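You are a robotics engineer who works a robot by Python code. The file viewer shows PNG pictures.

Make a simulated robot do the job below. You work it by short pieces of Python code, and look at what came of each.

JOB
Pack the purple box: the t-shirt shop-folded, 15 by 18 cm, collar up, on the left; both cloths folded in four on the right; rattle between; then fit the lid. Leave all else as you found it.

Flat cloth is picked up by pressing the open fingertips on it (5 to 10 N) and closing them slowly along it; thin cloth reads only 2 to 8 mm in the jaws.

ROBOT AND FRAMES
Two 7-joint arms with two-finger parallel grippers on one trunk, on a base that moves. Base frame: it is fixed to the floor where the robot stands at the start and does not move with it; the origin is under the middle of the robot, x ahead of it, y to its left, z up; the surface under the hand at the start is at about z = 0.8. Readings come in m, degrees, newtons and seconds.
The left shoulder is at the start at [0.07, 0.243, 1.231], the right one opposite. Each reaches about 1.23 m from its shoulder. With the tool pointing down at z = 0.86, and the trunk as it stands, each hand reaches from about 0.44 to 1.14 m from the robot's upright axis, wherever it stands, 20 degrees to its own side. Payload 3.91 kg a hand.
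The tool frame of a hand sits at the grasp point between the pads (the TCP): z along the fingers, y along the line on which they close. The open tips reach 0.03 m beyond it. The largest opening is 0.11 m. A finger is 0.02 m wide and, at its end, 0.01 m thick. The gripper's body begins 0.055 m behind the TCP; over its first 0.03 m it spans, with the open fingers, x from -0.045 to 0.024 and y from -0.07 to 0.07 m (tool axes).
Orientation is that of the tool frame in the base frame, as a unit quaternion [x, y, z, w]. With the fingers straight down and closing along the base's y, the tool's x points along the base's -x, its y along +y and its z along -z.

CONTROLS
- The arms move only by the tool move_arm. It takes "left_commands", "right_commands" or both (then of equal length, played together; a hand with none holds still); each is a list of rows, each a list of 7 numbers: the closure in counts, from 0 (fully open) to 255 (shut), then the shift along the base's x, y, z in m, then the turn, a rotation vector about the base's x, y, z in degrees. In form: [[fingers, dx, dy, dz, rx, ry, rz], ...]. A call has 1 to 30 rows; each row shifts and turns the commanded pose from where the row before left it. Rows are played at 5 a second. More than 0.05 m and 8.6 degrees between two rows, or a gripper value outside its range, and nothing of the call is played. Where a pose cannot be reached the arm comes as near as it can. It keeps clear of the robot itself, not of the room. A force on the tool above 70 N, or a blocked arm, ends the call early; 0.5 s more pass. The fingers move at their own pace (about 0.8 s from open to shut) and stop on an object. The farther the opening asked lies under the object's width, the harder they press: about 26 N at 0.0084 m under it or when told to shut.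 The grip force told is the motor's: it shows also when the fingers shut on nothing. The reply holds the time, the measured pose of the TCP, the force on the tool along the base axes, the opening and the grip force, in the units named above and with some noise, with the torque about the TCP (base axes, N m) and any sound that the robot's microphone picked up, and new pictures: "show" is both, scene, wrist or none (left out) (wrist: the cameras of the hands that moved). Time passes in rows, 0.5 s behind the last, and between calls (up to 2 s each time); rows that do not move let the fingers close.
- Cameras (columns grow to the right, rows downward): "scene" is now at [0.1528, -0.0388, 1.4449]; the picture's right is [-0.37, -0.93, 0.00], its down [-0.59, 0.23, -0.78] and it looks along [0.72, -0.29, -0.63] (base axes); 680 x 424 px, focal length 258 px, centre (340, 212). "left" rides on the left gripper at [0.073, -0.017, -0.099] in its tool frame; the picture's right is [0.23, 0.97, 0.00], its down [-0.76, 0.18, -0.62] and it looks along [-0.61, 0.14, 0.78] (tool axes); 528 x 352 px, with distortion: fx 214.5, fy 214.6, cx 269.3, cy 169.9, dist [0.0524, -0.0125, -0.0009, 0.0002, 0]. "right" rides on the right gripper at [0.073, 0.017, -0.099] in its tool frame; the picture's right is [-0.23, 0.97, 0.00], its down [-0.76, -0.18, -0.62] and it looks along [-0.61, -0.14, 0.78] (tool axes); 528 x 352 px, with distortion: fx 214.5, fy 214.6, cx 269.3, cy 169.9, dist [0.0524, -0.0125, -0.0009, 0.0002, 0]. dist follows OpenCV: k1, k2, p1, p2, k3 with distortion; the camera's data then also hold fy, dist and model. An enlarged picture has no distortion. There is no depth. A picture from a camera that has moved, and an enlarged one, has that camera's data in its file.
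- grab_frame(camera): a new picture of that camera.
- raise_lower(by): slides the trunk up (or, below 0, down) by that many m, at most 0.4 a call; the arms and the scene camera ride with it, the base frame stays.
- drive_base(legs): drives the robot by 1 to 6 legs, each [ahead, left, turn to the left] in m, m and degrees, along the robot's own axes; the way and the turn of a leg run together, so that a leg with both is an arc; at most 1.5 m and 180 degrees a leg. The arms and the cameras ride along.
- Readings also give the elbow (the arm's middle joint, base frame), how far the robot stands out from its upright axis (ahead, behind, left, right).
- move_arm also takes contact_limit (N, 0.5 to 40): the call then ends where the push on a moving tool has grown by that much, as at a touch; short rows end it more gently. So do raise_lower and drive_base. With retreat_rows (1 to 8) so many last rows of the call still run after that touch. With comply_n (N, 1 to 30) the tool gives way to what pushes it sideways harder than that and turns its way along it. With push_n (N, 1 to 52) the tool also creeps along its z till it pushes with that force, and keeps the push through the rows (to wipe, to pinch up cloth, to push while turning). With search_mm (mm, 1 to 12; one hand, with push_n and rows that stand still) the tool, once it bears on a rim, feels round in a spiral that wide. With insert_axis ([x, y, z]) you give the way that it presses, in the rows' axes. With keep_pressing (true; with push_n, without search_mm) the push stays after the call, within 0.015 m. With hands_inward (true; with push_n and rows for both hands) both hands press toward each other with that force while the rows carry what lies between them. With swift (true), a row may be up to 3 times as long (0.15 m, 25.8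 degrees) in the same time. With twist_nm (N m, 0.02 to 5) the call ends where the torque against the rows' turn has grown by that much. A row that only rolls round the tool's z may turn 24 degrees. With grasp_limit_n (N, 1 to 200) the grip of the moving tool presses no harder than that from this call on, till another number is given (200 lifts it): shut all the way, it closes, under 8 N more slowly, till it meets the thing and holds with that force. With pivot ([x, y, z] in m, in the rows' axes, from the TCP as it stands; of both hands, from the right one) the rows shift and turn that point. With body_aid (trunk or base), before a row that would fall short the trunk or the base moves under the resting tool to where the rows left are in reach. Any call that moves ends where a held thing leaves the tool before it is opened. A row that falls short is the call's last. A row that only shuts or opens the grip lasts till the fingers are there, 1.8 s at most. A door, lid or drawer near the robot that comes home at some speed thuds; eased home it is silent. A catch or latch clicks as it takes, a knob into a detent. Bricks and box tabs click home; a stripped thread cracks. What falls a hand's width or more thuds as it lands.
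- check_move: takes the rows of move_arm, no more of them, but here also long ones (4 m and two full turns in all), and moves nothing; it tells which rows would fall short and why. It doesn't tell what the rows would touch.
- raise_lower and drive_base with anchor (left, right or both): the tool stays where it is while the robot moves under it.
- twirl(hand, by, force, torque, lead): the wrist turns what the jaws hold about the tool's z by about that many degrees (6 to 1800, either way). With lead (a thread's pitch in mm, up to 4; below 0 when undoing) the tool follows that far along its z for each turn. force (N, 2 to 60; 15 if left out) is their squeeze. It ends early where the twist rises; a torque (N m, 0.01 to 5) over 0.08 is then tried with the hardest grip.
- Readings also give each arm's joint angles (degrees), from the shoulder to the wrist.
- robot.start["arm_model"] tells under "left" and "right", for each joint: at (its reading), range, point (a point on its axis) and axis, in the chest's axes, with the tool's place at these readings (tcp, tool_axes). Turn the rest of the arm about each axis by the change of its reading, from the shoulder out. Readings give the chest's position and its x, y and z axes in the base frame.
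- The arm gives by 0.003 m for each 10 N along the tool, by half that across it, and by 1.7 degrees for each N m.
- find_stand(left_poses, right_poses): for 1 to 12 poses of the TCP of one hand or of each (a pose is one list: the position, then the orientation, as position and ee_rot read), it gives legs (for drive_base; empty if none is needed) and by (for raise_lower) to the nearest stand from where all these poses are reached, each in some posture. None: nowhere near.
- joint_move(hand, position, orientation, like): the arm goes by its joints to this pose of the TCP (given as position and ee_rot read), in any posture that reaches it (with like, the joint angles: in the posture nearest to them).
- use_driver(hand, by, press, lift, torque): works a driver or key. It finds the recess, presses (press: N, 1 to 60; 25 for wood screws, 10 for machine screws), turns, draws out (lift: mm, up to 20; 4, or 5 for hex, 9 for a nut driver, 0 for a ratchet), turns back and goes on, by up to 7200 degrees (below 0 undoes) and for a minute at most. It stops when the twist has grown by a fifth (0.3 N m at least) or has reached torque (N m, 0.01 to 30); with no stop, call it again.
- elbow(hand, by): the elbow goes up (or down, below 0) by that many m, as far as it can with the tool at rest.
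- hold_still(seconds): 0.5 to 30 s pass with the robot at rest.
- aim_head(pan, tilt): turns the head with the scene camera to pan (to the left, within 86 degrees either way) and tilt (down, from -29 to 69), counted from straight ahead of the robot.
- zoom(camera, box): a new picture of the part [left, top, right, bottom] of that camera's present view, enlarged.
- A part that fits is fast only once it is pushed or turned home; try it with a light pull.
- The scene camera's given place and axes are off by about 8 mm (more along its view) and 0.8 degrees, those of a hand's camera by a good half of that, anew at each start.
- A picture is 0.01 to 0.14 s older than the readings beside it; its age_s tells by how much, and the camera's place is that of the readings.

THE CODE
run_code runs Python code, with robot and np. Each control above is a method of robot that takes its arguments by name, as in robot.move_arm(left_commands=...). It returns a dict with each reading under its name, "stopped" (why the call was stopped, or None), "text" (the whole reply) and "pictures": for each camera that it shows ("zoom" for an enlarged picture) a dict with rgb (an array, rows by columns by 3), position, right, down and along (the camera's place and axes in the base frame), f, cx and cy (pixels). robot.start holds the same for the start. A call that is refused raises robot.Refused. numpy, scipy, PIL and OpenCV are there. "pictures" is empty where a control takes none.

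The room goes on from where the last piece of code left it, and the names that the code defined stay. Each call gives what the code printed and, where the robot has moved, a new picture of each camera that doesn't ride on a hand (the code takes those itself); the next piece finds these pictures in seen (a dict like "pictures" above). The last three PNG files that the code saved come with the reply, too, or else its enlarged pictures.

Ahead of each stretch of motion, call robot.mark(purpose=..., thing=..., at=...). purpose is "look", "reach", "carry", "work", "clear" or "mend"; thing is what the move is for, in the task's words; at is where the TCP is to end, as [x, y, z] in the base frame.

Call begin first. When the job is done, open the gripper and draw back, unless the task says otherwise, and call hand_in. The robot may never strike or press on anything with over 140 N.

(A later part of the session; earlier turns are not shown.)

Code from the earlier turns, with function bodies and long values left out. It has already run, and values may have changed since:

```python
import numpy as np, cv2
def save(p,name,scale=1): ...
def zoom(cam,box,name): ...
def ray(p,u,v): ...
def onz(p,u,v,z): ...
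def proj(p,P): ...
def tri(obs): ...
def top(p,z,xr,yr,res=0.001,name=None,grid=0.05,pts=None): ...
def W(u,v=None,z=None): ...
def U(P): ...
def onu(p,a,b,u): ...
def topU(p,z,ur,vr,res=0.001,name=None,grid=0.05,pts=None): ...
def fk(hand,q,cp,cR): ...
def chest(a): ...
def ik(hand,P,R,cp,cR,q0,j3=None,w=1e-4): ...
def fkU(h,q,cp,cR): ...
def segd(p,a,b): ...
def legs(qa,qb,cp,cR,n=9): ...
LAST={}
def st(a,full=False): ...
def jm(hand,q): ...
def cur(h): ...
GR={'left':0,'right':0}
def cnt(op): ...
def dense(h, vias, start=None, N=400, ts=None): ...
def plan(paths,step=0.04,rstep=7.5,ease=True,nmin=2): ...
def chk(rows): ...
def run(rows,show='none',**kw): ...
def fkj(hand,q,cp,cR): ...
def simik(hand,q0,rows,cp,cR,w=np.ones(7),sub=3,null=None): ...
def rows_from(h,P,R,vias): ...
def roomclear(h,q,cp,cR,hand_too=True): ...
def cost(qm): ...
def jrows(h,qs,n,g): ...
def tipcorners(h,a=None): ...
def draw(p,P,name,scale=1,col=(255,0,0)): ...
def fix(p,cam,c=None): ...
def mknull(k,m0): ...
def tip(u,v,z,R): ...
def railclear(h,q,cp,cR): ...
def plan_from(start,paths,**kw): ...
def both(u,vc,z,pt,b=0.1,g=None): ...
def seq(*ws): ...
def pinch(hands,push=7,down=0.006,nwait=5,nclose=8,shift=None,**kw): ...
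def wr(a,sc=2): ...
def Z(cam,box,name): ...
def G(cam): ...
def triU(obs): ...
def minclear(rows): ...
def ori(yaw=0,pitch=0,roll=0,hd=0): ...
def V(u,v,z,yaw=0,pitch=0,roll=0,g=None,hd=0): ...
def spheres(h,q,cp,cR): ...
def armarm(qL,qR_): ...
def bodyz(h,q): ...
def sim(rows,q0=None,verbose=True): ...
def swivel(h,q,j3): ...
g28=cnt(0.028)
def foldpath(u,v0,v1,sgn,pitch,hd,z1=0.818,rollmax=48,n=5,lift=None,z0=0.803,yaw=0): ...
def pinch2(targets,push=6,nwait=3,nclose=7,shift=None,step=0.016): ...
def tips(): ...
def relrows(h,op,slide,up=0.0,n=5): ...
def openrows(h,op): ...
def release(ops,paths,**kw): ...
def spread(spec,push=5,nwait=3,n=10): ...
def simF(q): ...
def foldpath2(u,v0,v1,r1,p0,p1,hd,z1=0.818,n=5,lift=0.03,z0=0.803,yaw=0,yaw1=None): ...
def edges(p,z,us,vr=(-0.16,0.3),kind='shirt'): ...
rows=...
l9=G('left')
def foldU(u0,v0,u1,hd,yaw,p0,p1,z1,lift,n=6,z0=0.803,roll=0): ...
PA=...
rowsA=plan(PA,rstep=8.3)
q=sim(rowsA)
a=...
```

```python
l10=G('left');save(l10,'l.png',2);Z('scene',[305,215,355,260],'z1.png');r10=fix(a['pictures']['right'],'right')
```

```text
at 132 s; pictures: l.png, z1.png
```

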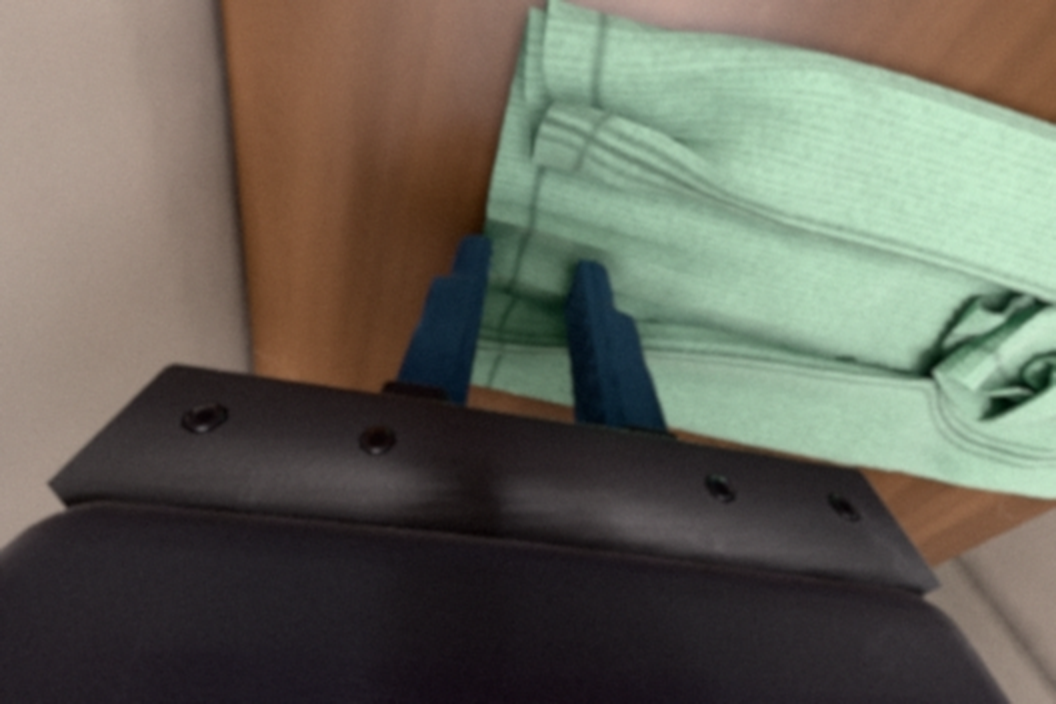

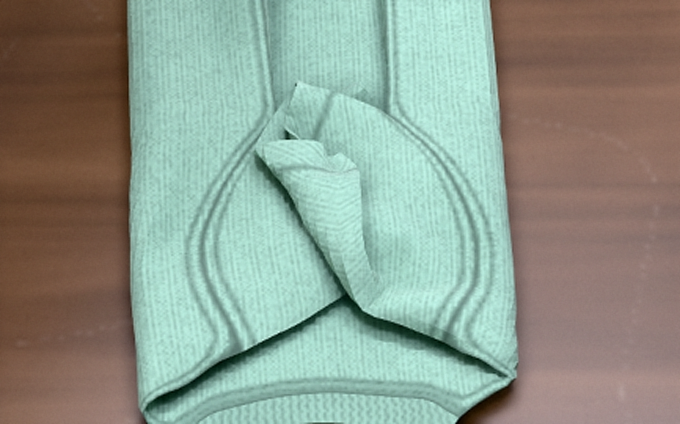

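```python
P={'left':[V(0.920,0.070,0.816,90,0,0,g28,4),V(0.920,0.069,0.812,90,0,0,g28,4),V(0.920,0.068,0.805,90,0,0,g28,4)],
   'right':[V(0.715,-0.06,0.875,-25,20,2,cnt(0.012),8),V(0.713,0.003,0.84,0,15,5,cnt(0.004),22),V(0.713,0.006,0.813,0,15,5,None,22)]}
rows=plan(P,rstep=8.3);q=sim(rows)
robot.mark(purpose='mend',thing='t-shirt sleeve',at=P['right'][-1][0].tolist())
if q['clear']>0.025 and q['aa']>0.015 and chk(rows):
    a=run(rows,show='wrist');wr(a)
```

```text
left arm 0.165 @7 [0.48 0.32 1.04] rail 0.056 body over table/box 0.091 umax 0.988 vmax 0.121 end q [ 40   9 -41  66  30 -93 126] j2min 8 j6min -94
right arm 0.112 @12 [ 0.28 -0.35  0.94] rail 0.280 body over table/box 0.083 umax 0.752 vmax 0.058 end q [ 16  15 -38 103  23 -89  20] j2min 3 j6min -99
  arm-arm 0.113 @11 of 14
14 rows: every row is in reach
t 135.4 stopped None
  left U [0.9202 0.0682 0.8349] F [ 0.1  0.1 -0.1] open 0.0281 grip 0.1 elb [0.477 0.318 1.036] q [ 40   9 -41  66  30 -93 126]
  right U [0.7061 0.0004 0.8411] F [0.2 0.1 0.3] open 0.0039 grip 0.0 elb [ 0.278 -0.343  0.931] q [ 16  15 -38 103  22 -89  19]
   ["left joints allow a turn about the tool's z of: [310.0, -70.0]", "right joints allow a turn about the tool's z of: [90.0, -260.0]", 'stops so far: 2, the hardest at 87 N']
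at 135 s; pictures: scene, l.png, r.png
```

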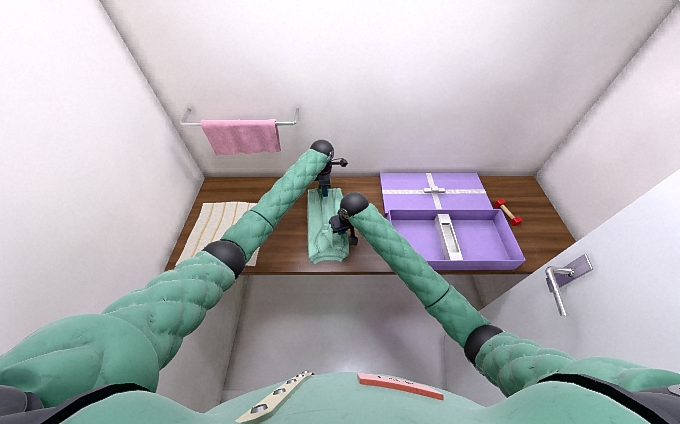

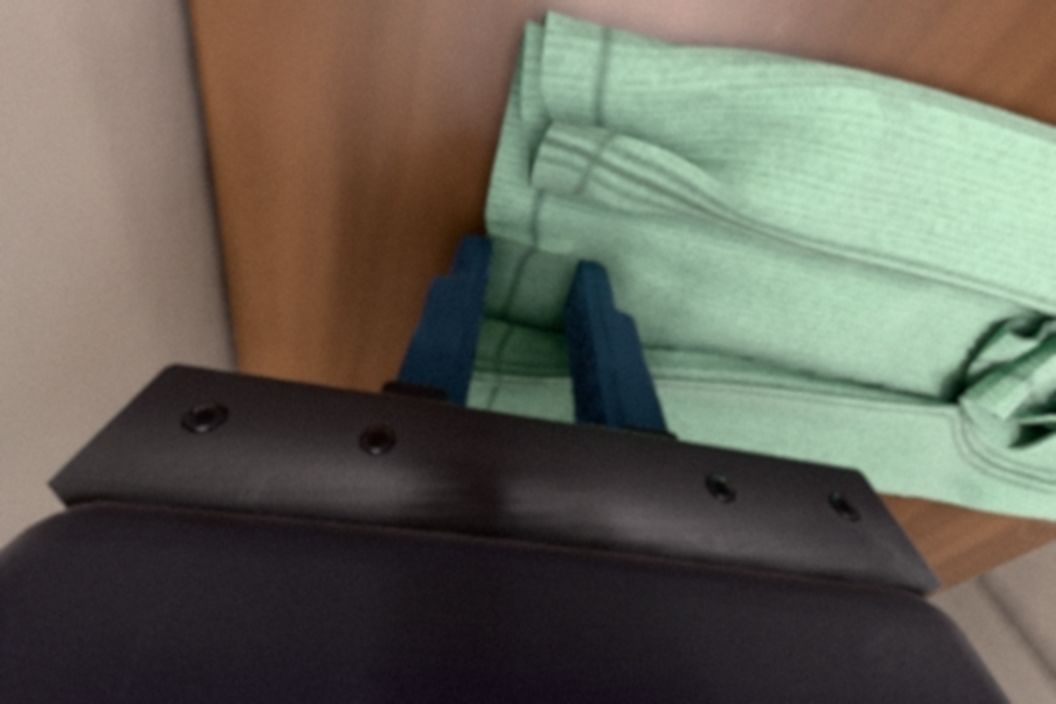

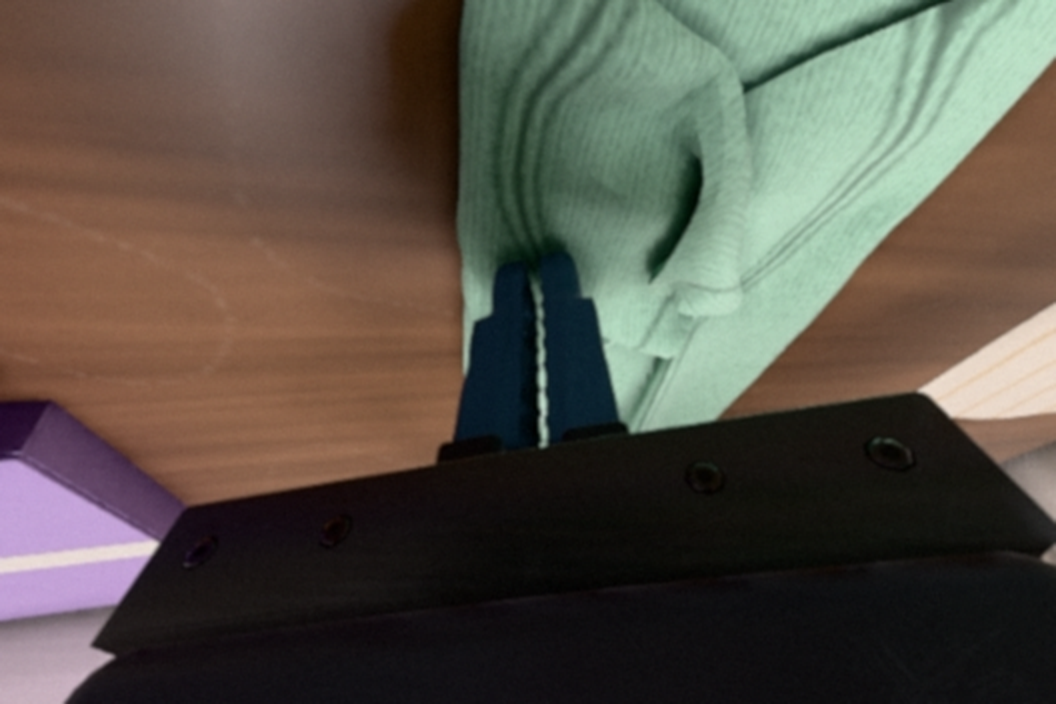

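```python
def pinchrows(h,shift=(0,0,0),nwait=3,nclose=8,nend=2):
    g=GR[h];sh=W(shift)/nclose
    return [[g,0,0,0,0,0,0]]*nwait+[[float(round(x)),*sh,0,0,0] for x in np.linspace(g,255,nclose+1)[1:]]+[[255,0,0,0,0,0,0]]*nend
rows=spread({'right':(0.088,-1)},n=10);rows['left']=pinchrows('left',(-0.011,0,0),3,8,3)
a=run(rows,show='wrist',push_n=5.5);wr(a);tips()
```

```text
t 138.5 stopped None
  left U [0.9101 0.0683 0.8326] F [1.9 0.6 5.9] open 0.0023 grip 16.4 elb [0.469 0.321 1.03 ] q [ 39   9 -40  67  30 -93 126]
  right U [0.6928 0.0418 0.8382] F [ 0.4 -0.6  4.3] open 0.0879 grip 0.0 elb [ 0.279 -0.316  0.926] q [ 16  12 -40 102  19 -90  22]
   ["left joints allow a turn about the tool's z of: [310.0, -60.0]", "right joints allow a turn about the tool's z of: [70.0, -270.0]", 'stops so far: 2, the hardest at 87 N']
left tip [0.9101 0.0682 0.8026]
right tip [0.6989 0.047  0.8093]
at 139 s; pictures: scene, l.png, r.png
```

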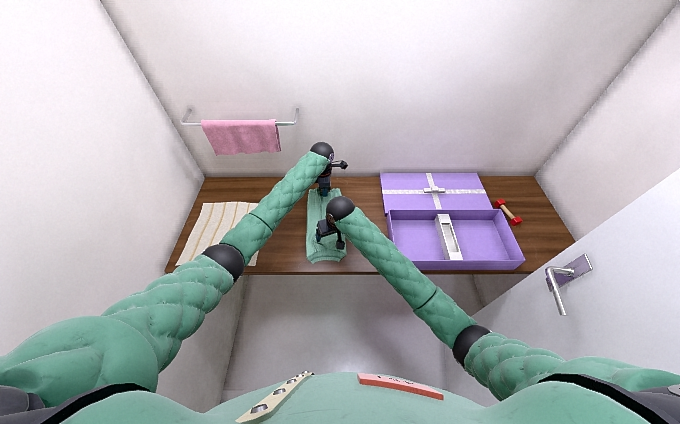

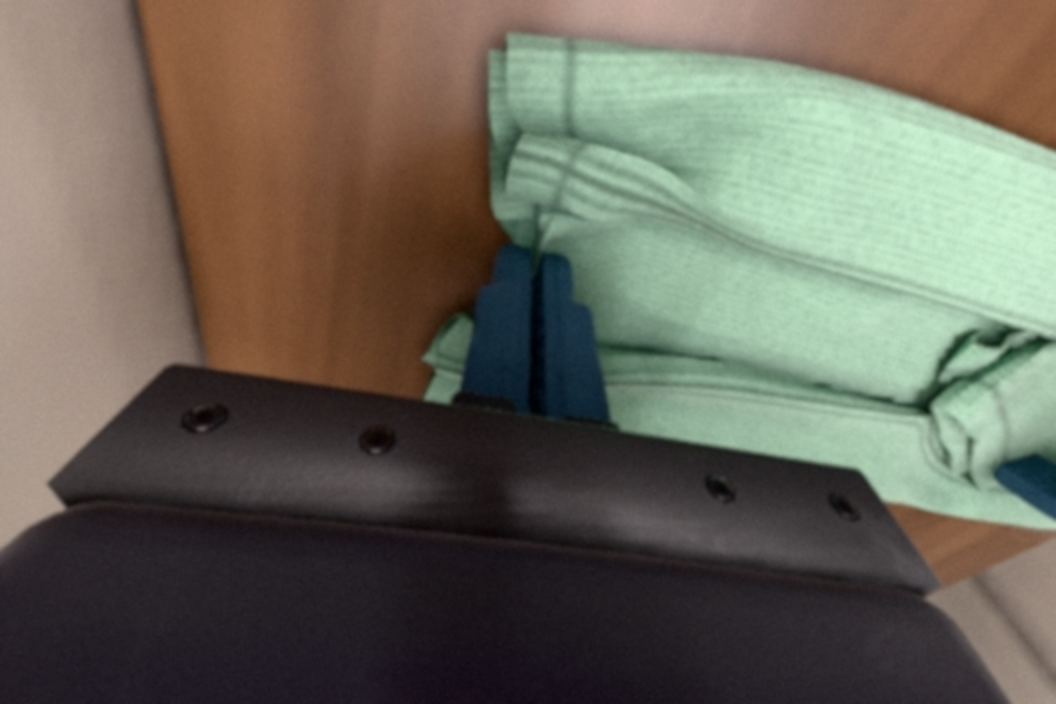

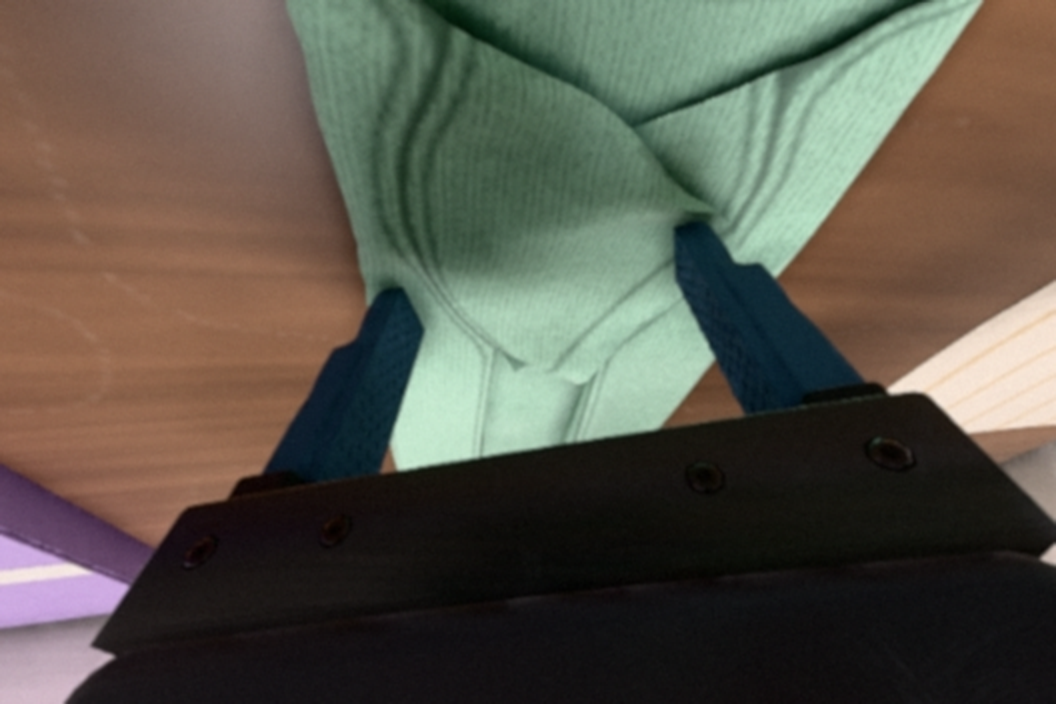

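```python
arc=foldU(0.910,0.068,0.64,3.5,90,0,48,0.83,0.11,n=9)
rows=plan({'left':arc[:3]},step=0.022);q=sim(rows)
robot.mark(purpose='work',thing='t-shirt hem',at=arc[-1][0].tolist())
if q['aa']>0.015 and chk(rows):
    a=run(rows,show='wrist');wr(a);save(G('right'),'r.png',2);Z('scene',[285,160,385,255],'z1.png')
```

```text
left arm 0.156 @7 [0.41 0.4  1.  ] rail 0.062 body over table/box 0.098 umax 0.973 vmax 0.117 end q [ 31  17 -43  97  18 -93 137] j2min 10 j6min -93
  arm-arm 0.041 @7 of 8
8 rows: every row is in reach
t 140.5 stopped None
  left U [0.8306 0.0636 0.931 ] F [ 0.2 -0.3 -0.2] open 0.0023 grip 15.8 elb [0.403 0.392 0.994] q [ 31  17 -43  97  18 -94 137]
  right U [0.6928 0.0419 0.838 ] F [-0. -1.  6.] open 0.0879 grip 0.1 elb [ 0.279 -0.316  0.926] q [ 16  12 -40 102  19 -90  22]
   ["left joints allow a turn about the tool's z of: [360.0, -60.0]", 'stops so far: 2, the hardest at 87 N']
at 141 s; pictures: scene, l.png, r.png, z1.png
```

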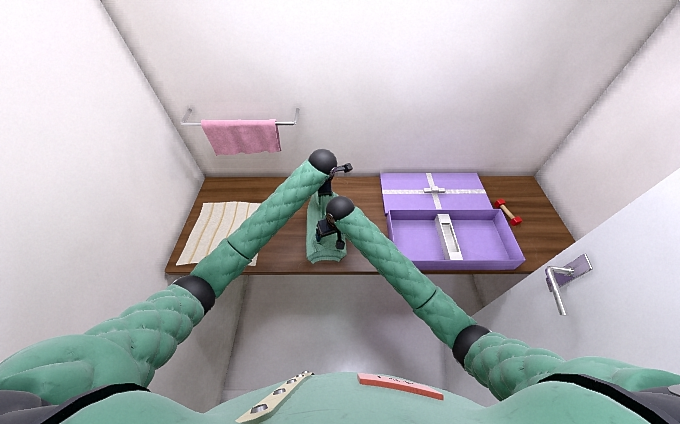

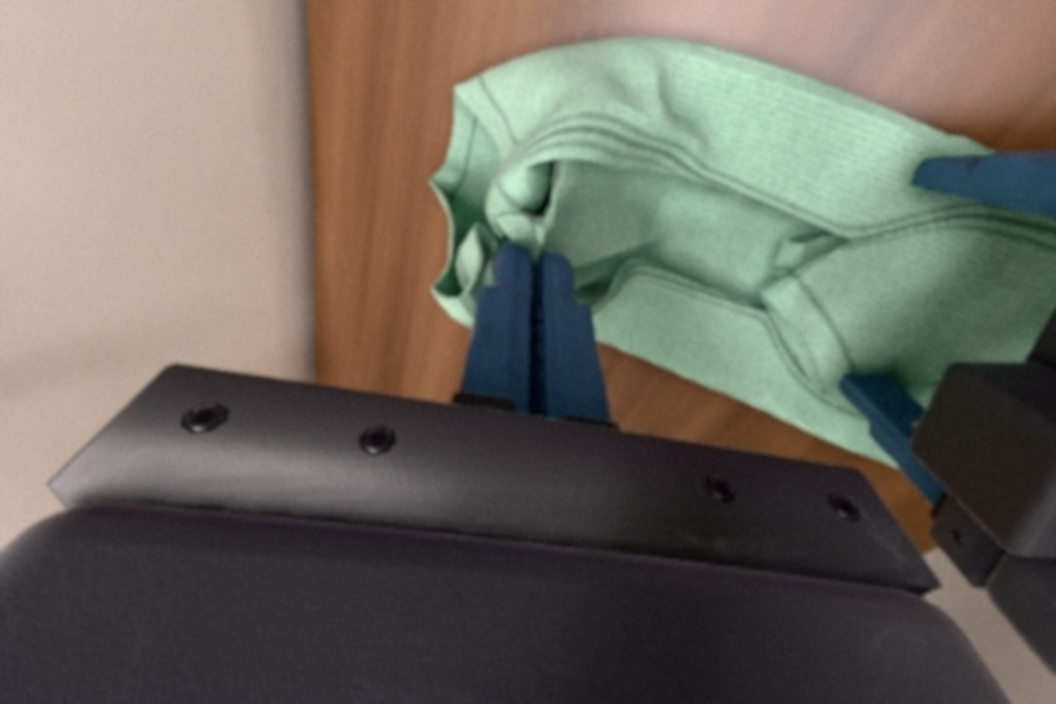

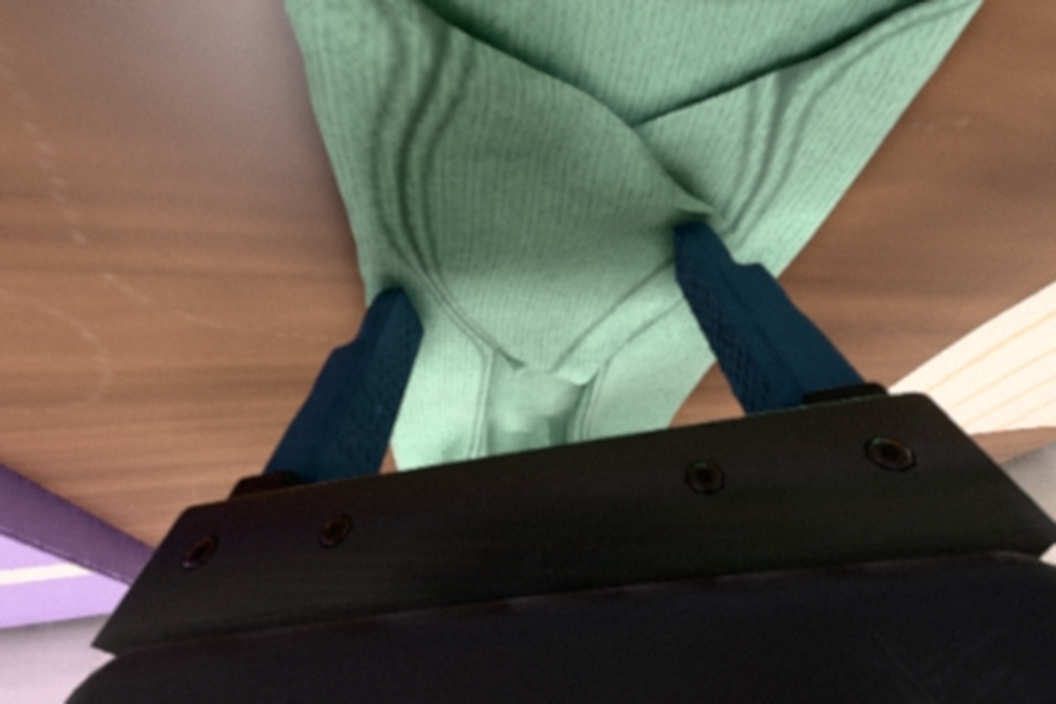

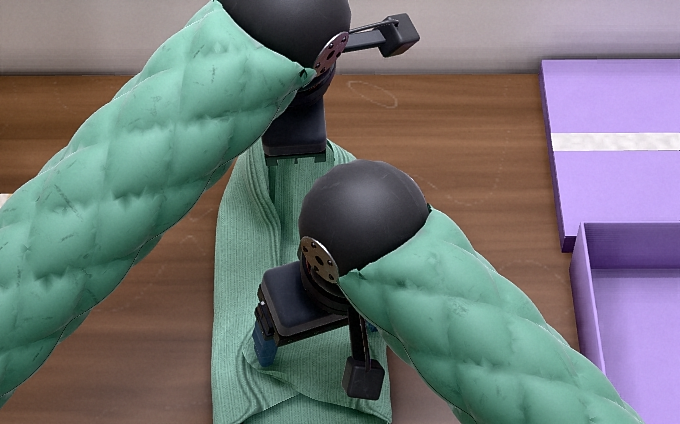

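```python
back=[arc[1],arc[0],V(0.913,0.068,0.808,90,0,0,None,3.5)]
rows=plan({'left':back},step=0.022);q=sim(rows)
robot.mark(purpose='mend',thing='t-shirt hem',at=back[-1][0].tolist())
a=run(rows,show='wrist');wr(a);zz=Z('scene',[285,160,385,255],'z1.png')
```

```text
left arm 0.164 @0 [0.41 0.39 1.  ] rail 0.062 body over table/box 0.093 umax 0.979 vmax 0.117 end q [ 39   9 -40  67  30 -94 126] j2min 9 j6min -93
  arm-arm 0.047 @0 of 8
t 143.3 stopped None
  left U [0.9129 0.0683 0.8377] F [-0.   0.1 -0.2] open 0.0023 grip 15.3 elb [0.473 0.322 1.033] q [ 39   9 -41  67  31 -94 126]
  right U [0.6928 0.0418 0.8381] F [ 0.6 -0.7  5.5] open 0.0879 grip 0.1 elb [ 0.279 -0.316  0.926] q [ 16  12 -40 102  19 -90  22]
   ["left joints allow a turn about the tool's z of: [310.0, -70.0]", 'stops so far: 2, the hardest at 87 N']
at 143 s; pictures: scene, l.png, z1.png
```

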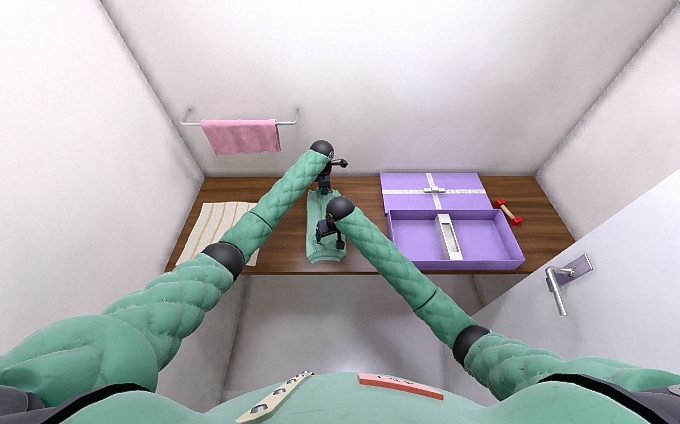

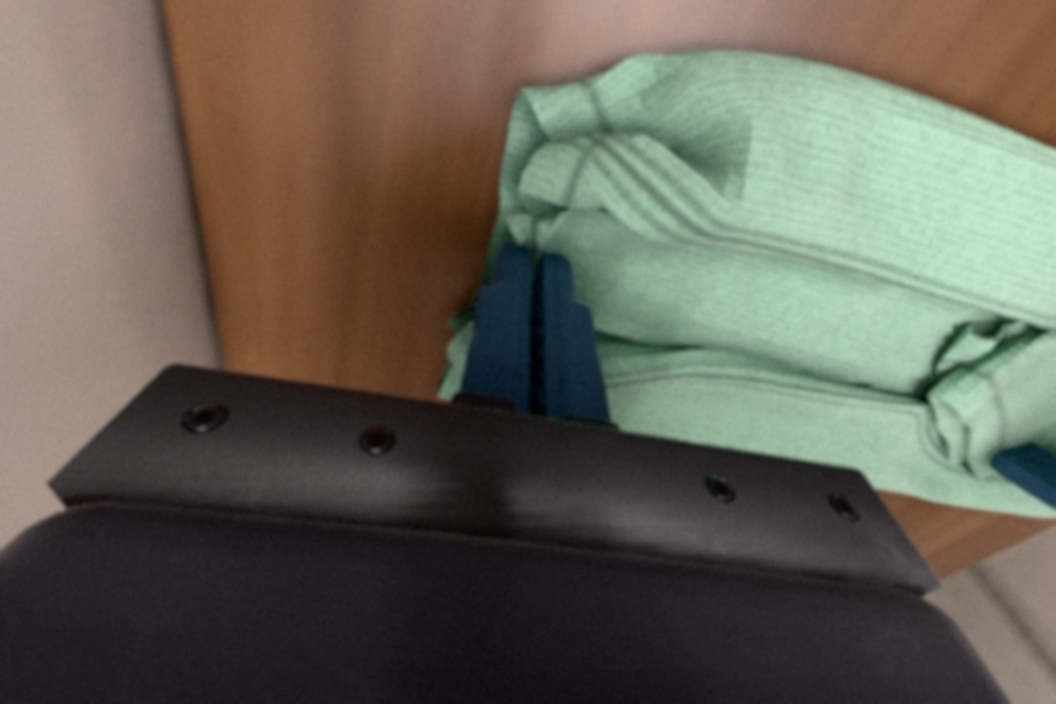

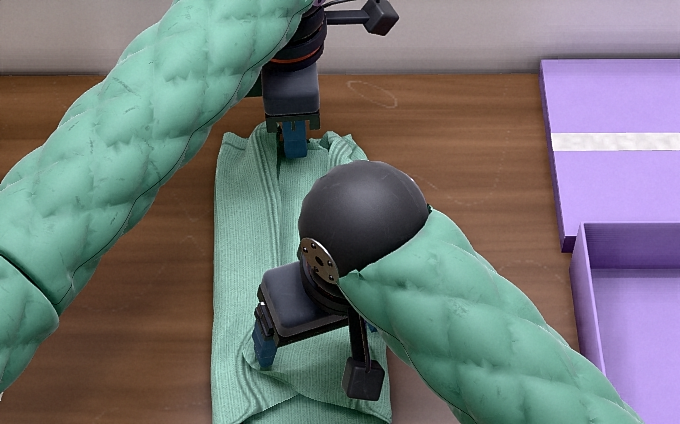

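```python
g38=cnt(0.038)
rows=plan({'left':[V(0.914,0.068,0.818,90,0,0,cnt(0.02),3.5),V(0.905,0.066,0.822,90,0,0,g38,3.5)]},step=0.004,nmin=4)
rows['left'].append([rows['left'][-1][0],0,0,0,0,0,0])
a=run(rows,show='wrist');wr(a);l11=fix(a['pictures']['left'],'left');topU(l11,0.804,(0.82,0.98),(-0.04,0.16),0.00025,'t1.png',0.02);
```

```text
t 145.6 stopped None
  left U [0.9053 0.0661 0.852 ] F [ 0.3  0.1 -0.4] open 0.0387 grip 0.0 elb [0.469 0.326 1.03 ] q [ 39  10 -40  70  30 -96 127]
  right U [0.6929 0.0418 0.838 ] F [ 0.2 -0.8  5.7] open 0.0879 grip 0.1 elb [ 0.279 -0.316  0.926] q [ 16  12 -40 102  19 -90  22]
   ["left joints allow a turn about the tool's z of: [310.0, -70.0]", 'stops so far: 2, the hardest at 87 N']
at 146 s; pictures: scene, l.png, t1.png
```

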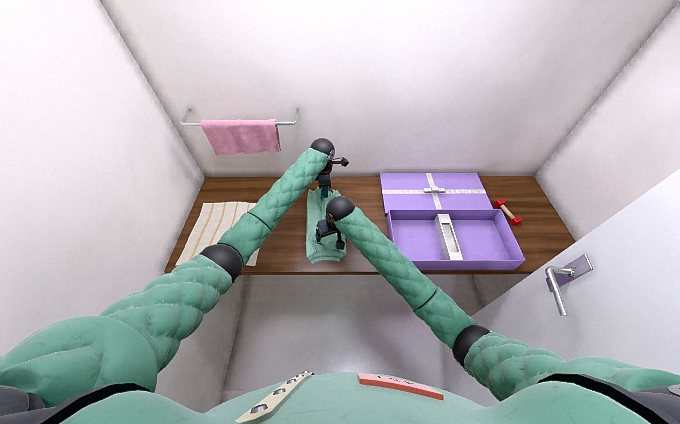

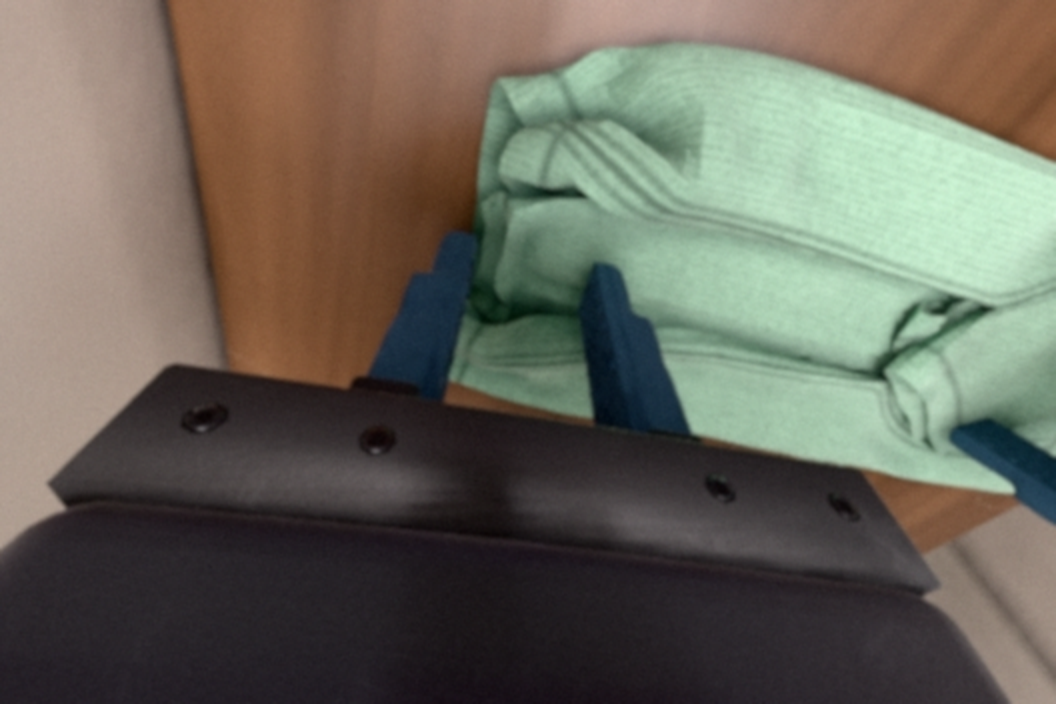

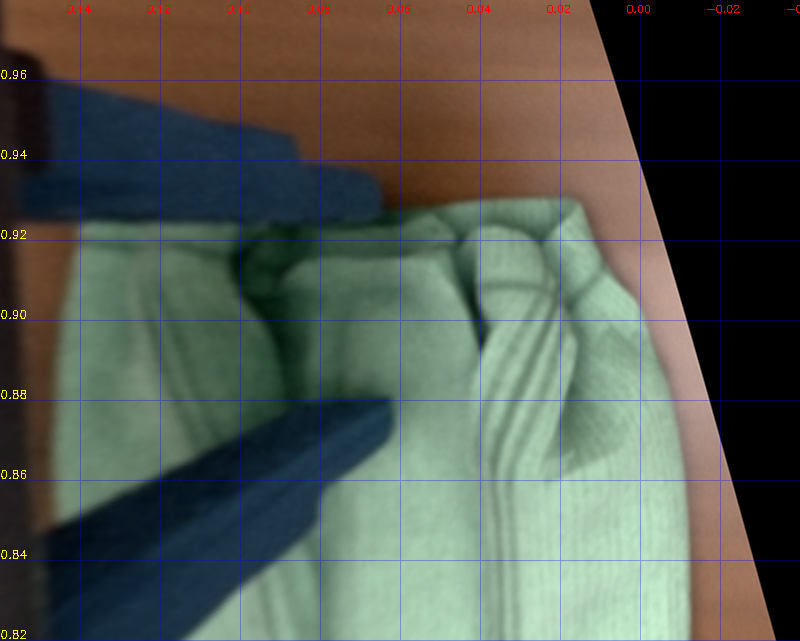

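```python
g34=cnt(0.034)
PA={'left':[V(0.902,0.09,0.83,90,0,-5,g34,3.5),V(0.90,0.118,0.83,90,0,-12,None,3.5),V(0.90,0.123,0.82,90,0,-15,None,3.5)],'right':[V(0.715,0.035,0.85,5,14,6,cnt(0.07),20),V(0.86,0.012,0.855,65,5,14,g34,8),V(0.90,0.021,0.825,90,0,15,None,3.5)]}
rowsA=plan(PA,rstep=8.3);q=sim(rowsA)
for jl,jr in ((None,None),(-25,-25),(None,-28)):
    qq={'left':swivel('left',q['left'],jl) if jl else q['left'],'right':swivel('right',q['right'],jr) if jr else q['right']}
    print(jl,jr,fkU('left',qq['left'],*chest(LAST))[2][3],fkU('right',qq['right'],*chest(LAST))[2][3])
    PF={'left':foldU(0.886,0.123,0.655,3.5,90,0,45,0.83,0.10,roll=-15),'right':foldU(0.886,0.021,0.655,3.5,90,0,45,0.83,0.10,roll=15)}
    sim(plan_from({'left':V(0.886,0.123,0.805,90,0,-15,None,3.5),'right':V(0.886,0.021,0.805,90,0,15,None,3.5)},PF,step=0.025),qq)
```

```text
left arm 0.168 @10 [0.43 0.38 1.01] rail 0.021 body over table/box 0.097 umax 0.970 vmax 0.198 end q [ 34  15 -31  74  41 -90 120] j2min 11 j6min -95
right arm 0.084 @4 [ 0.39 -0.35  0.99] rail 0.154 body over table/box 0.100 umax 0.969 vmax 0.091 end q [ 42  13 -49  69  51 -84 -57] j2min 12 j6min -92
  arm-arm 0.034 @10 of 11
None None [0.4291 0.3802 1.0092] [ 0.4816 -0.3165  1.0544]
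left arm 0.081 @14 [0.15 0.47 0.93] rail 0.030 body over table/box 0.056 umax 0.961 vmax 0.198 end q [ -1  25 -35 119  -6 -62 147] j2min 15 j6min -89
right arm -0.009 @9 [ 0.35 -0.44  1.  ] rail 0.152 body over table/box 0.058 umax 0.964 vmax 0.039 end q [ 13  29 -54 116  -4 -63 -23] j2min 13 j6min -83
  arm-arm 0.019 @14 of 17
-25 -25 [0.4183 0.349  0.9939] [ 0.4323 -0.2191  1.0002]
left arm 0.128 @15 [0.1  0.42 0.91] rail 0.030 body over table/box 0.056 umax 0.961 vmax 0.198 end q [ -5  19 -29 119  -6 -62 139] j2min 11 j6min -92
right arm 0.086 @2 [ 0.4  -0.24  0.98] rail 0.152 body over table/box 0.058 umax 0.964 vmax 0.039 end q [ -4  12 -32 116  -5 -61 -51] j2min 1 j6min -93
  arm-arm 0.019 @14 of 17
None -28 [0.4291 0.3802 1.0092] [ 0.4379 -0.2337  1.0047]
left arm 0.081 @14 [0.15 0.47 0.93] rail 0.030 body over table/box 0.056 umax 0.961 vmax 0.198 end q [ -1  25 -35 119  -6 -62 147] j2min 15 j6min -89
right arm 0.090 @2 [ 0.41 -0.25  0.98] rail 0.152 body over table/box 0.058 umax 0.964 vmax 0.039 end q [ -2  15 -34 116  -5 -61 -48] j2min 3 j6min -92
  arm-arm 0.019 @14 of 17
at 146 s; pictures: none, as the robot has not moved
```

```python
robot.mark(purpose='reach',thing='t-shirt hem corners',at=PA['right'][-1][0].tolist())
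if q['clear']>0.03 and chk(rowsA):
    a=run(rowsA,show='wrist');wr(a)
    if not a['stopped']: st(robot.elbow(hand='right',by=float(1.003-LAST['right_elbow'][2])))
    zz=Z('scene',[285,170,385,275],'z1.png')
```

```text
11 rows: every row is in reach
t 148.4 stopped None
  left U [0.8995 0.1314 0.8494] F [ 0.1  0.2 -0.1] open 0.0338 grip 0.1 elb [0.428 0.38  1.009] q [ 34  15 -32  75  41 -90 120]
  right U [0.9001 0.0135 0.8525] F [ 0.2 -0.1 -0.1] open 0.0341 grip 0.0 elb [ 0.482 -0.32   1.052] q [ 42  13 -49  70  50 -84 -57]
   ["left joints allow a turn about the tool's z of: [300.0, -80.0]", "right joints allow a turn about the tool's z of: [220.0, -120.0]", 'stops so far: 2, the hardest at 87 N']
t 149.5 stopped None
  left U [0.8998 0.1322 0.8492] F [ 0.3  0.2 -0.3] open 0.0338 grip 0.0 elb [0.428 0.38  1.01 ] q [ 34  15 -32  75  41 -90 120]
  right U [0.9001 0.0146 0.8519] F [0.4 0.  0.1] open 0.0341 grip 0.1 elb [ 0.44  -0.243  1.006] q [ 35   4 -30  69  34 -92 -66]
   ['stops so far: 2, the hardest at 87 N']
at 149 s; pictures: scene, l.png, r.png, z1.png
```

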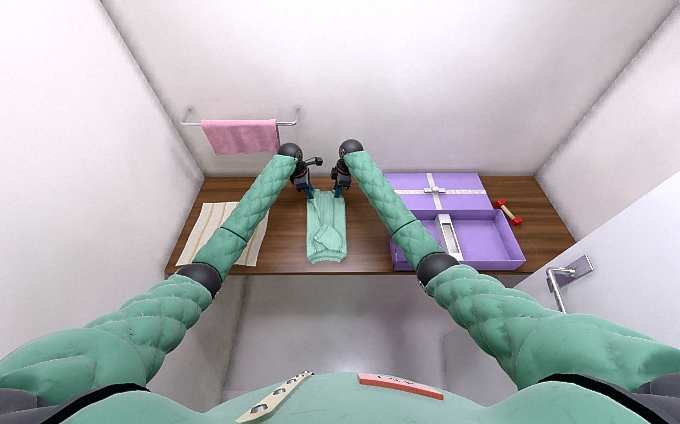

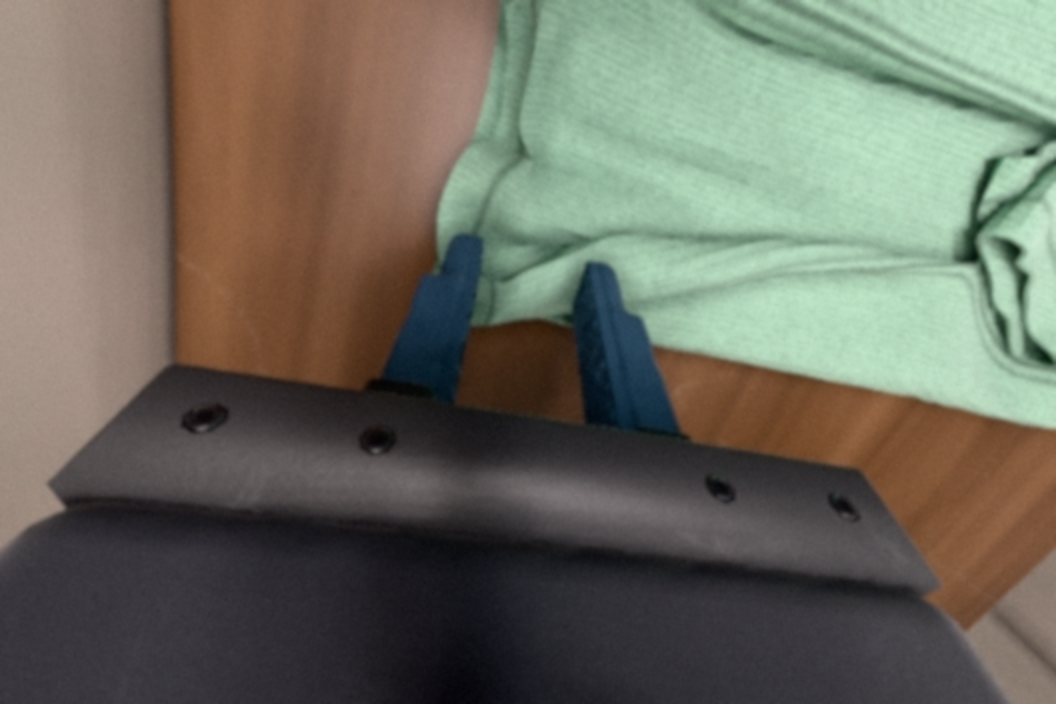

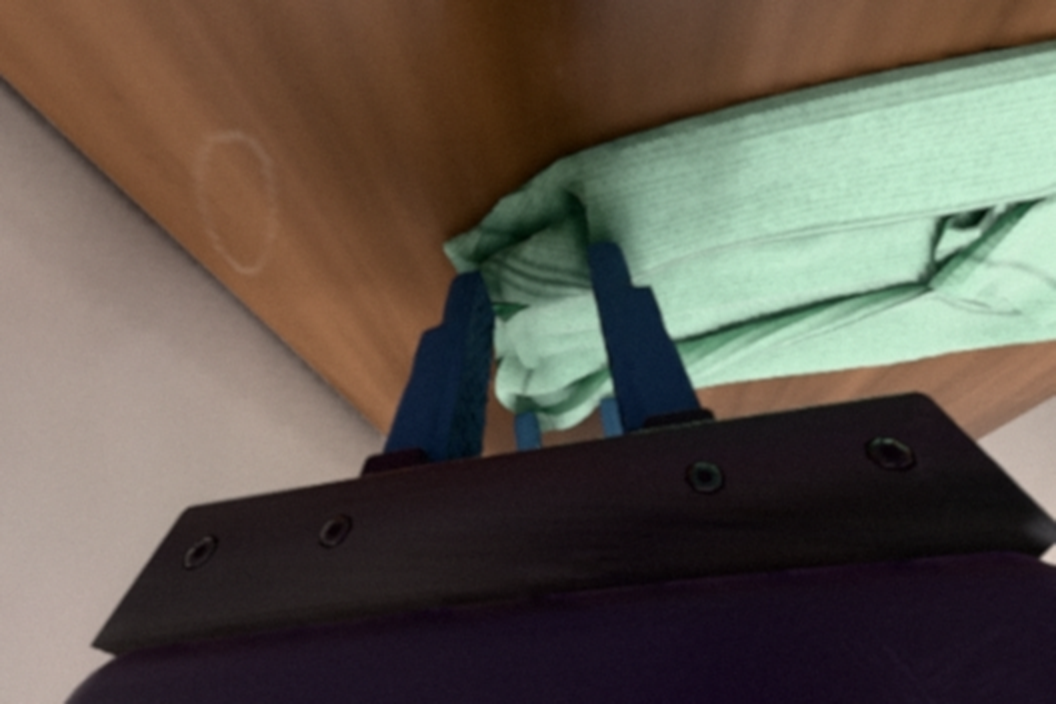

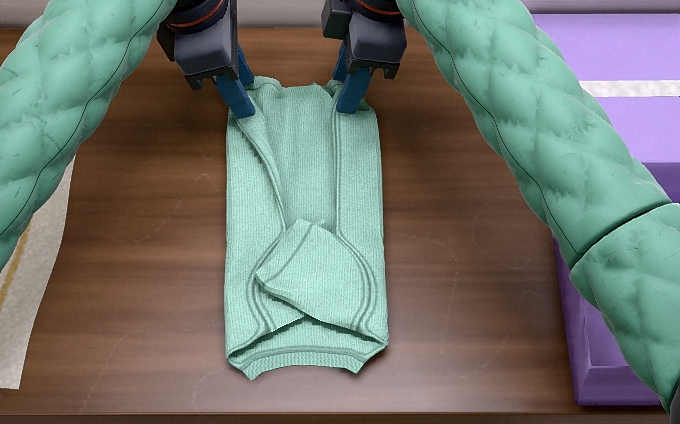

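```python
za=Z('scene',[298,178,352,214],'z1.png');save(za,'z1.png',2);topU(zz,0.806,(0.54,1.0),(-0.18,0.28),0.0005,'t1.png');Z('left',[190,50,400,190],'z2.png');
```

```text
at 149 s; pictures: z1.png, t1.png, z2.png
```

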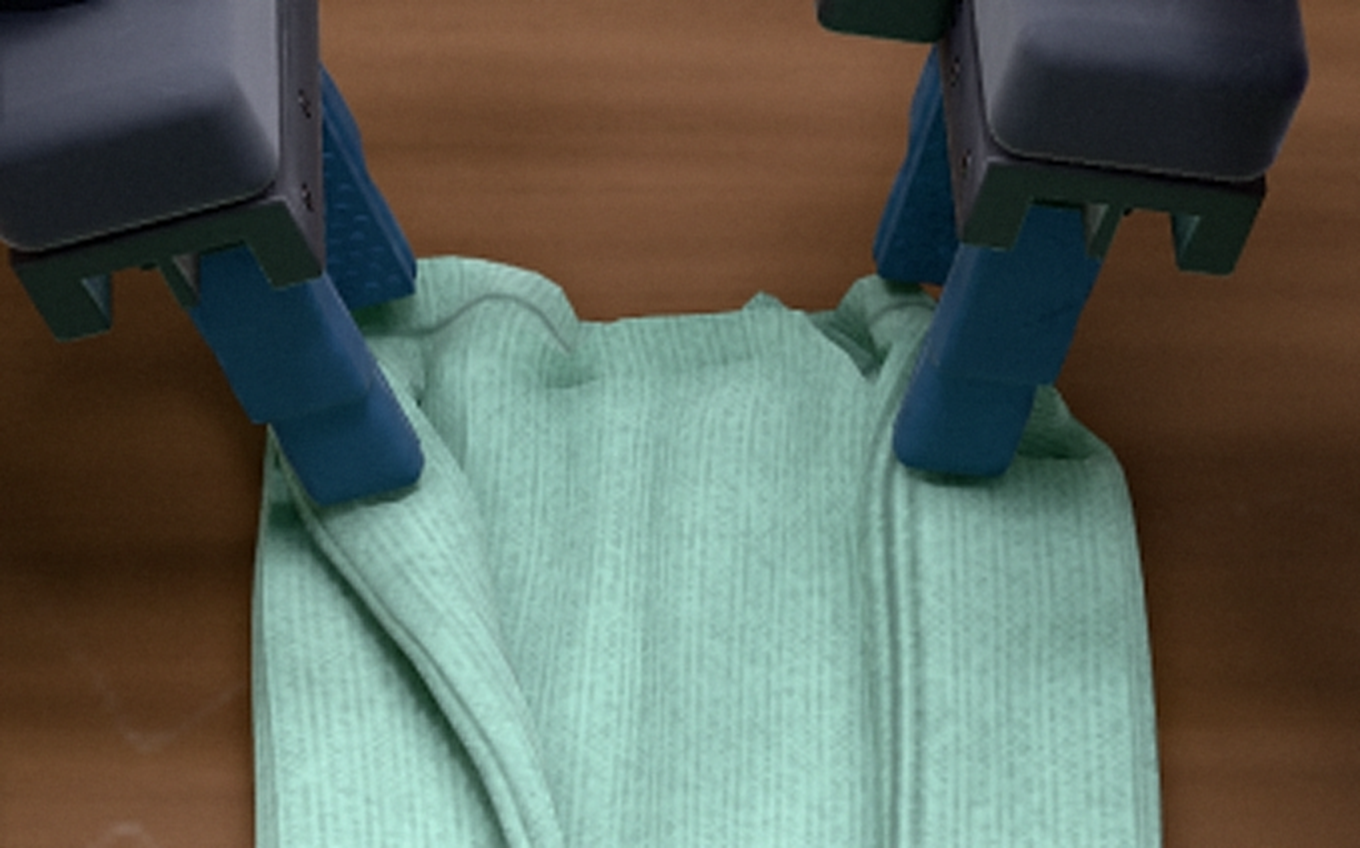

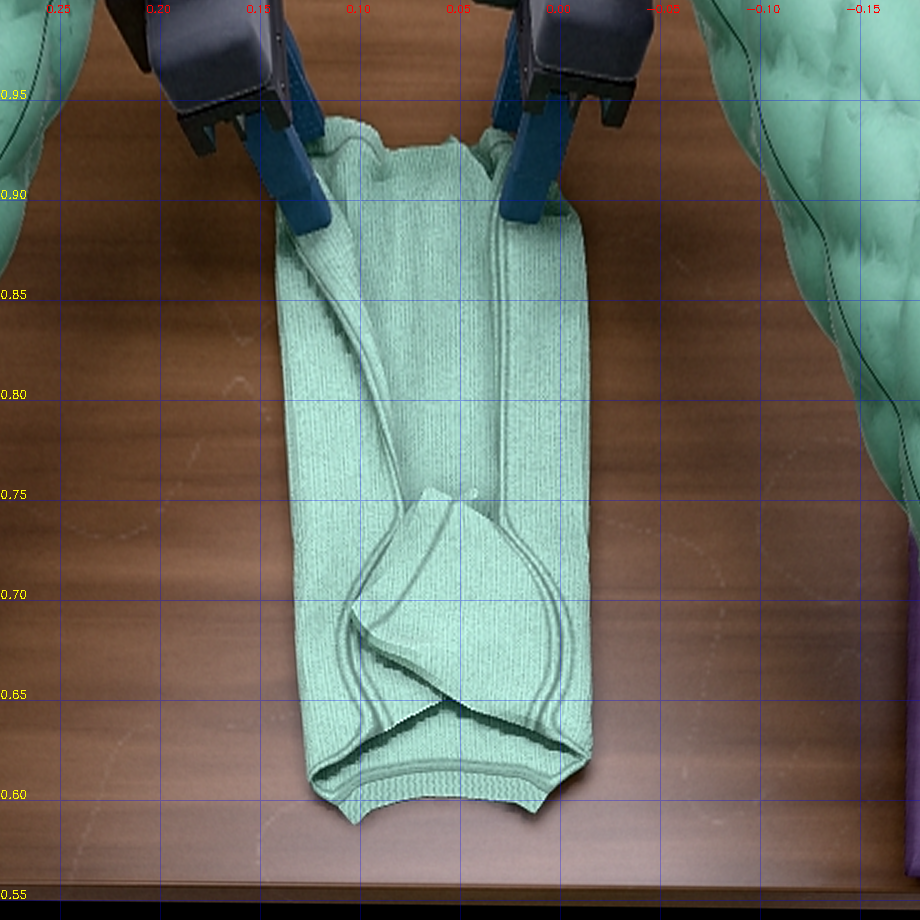

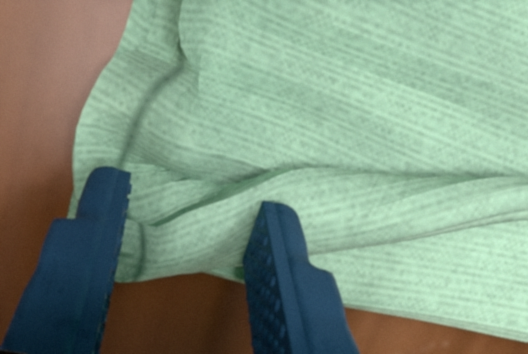

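```python
a=pinch2({'left':V(0.894,0.121,0.809,90,0,-15,None,3.5),'right':V(0.895,0.025,0.808,90,0,15,None,3.5)},push=8,nwait=4,shift={'left':(-0.007,0,0),'right':(-0.007,0,0)},step=0.01);wr(a);tips()
zz=Z('scene',[285,170,385,275],'z1.png')
```

```text
t 150.9 stopped None
  left U [0.8936 0.1269 0.8378] F [0.3 0.8 1.1] open 0.0338 grip 0.0 elb [0.423 0.377 1.005] q [ 33  15 -32  74  41 -89 120]
  right U [0.8953 0.0166 0.8372] F [0.4 0.  0.4] open 0.0341 grip 0.1 elb [ 0.434 -0.244  1.001] q [ 34   4 -30  69  33 -91 -66]
   ["left joints allow a turn about the tool's z of: [300.0, -70.0]", "right joints allow a turn about the tool's z of: [110.0, -120.0]", 'stops so far: 2, the hardest at 87 N']
t 153.7 stopped None
  left U [0.887  0.1256 0.8358] F [2.6 0.1 8. ] open 0.006 grip 4.5 elb [0.416 0.378 1.001] q [ 32  15 -32  76  41 -88 120]
  right U [0.8888 0.0174 0.8344] F [2.1 0.2 7.4] open 0.0065 grip 6.0 elb [ 0.43  -0.245  0.998] q [ 33   4 -31  70  33 -91 -66]
   ["left joints allow a turn about the tool's z of: [300.0, -70.0]", "right joints allow a turn about the tool's z of: [110.0, -120.0]", 'stops so far: 2, the hardest at 87 N']
left tip [0.8877 0.1176 0.8069]
right tip [0.8885 0.0251 0.8054]
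at 154 s; pictures: scene, l.png, r.png, z1.png
```

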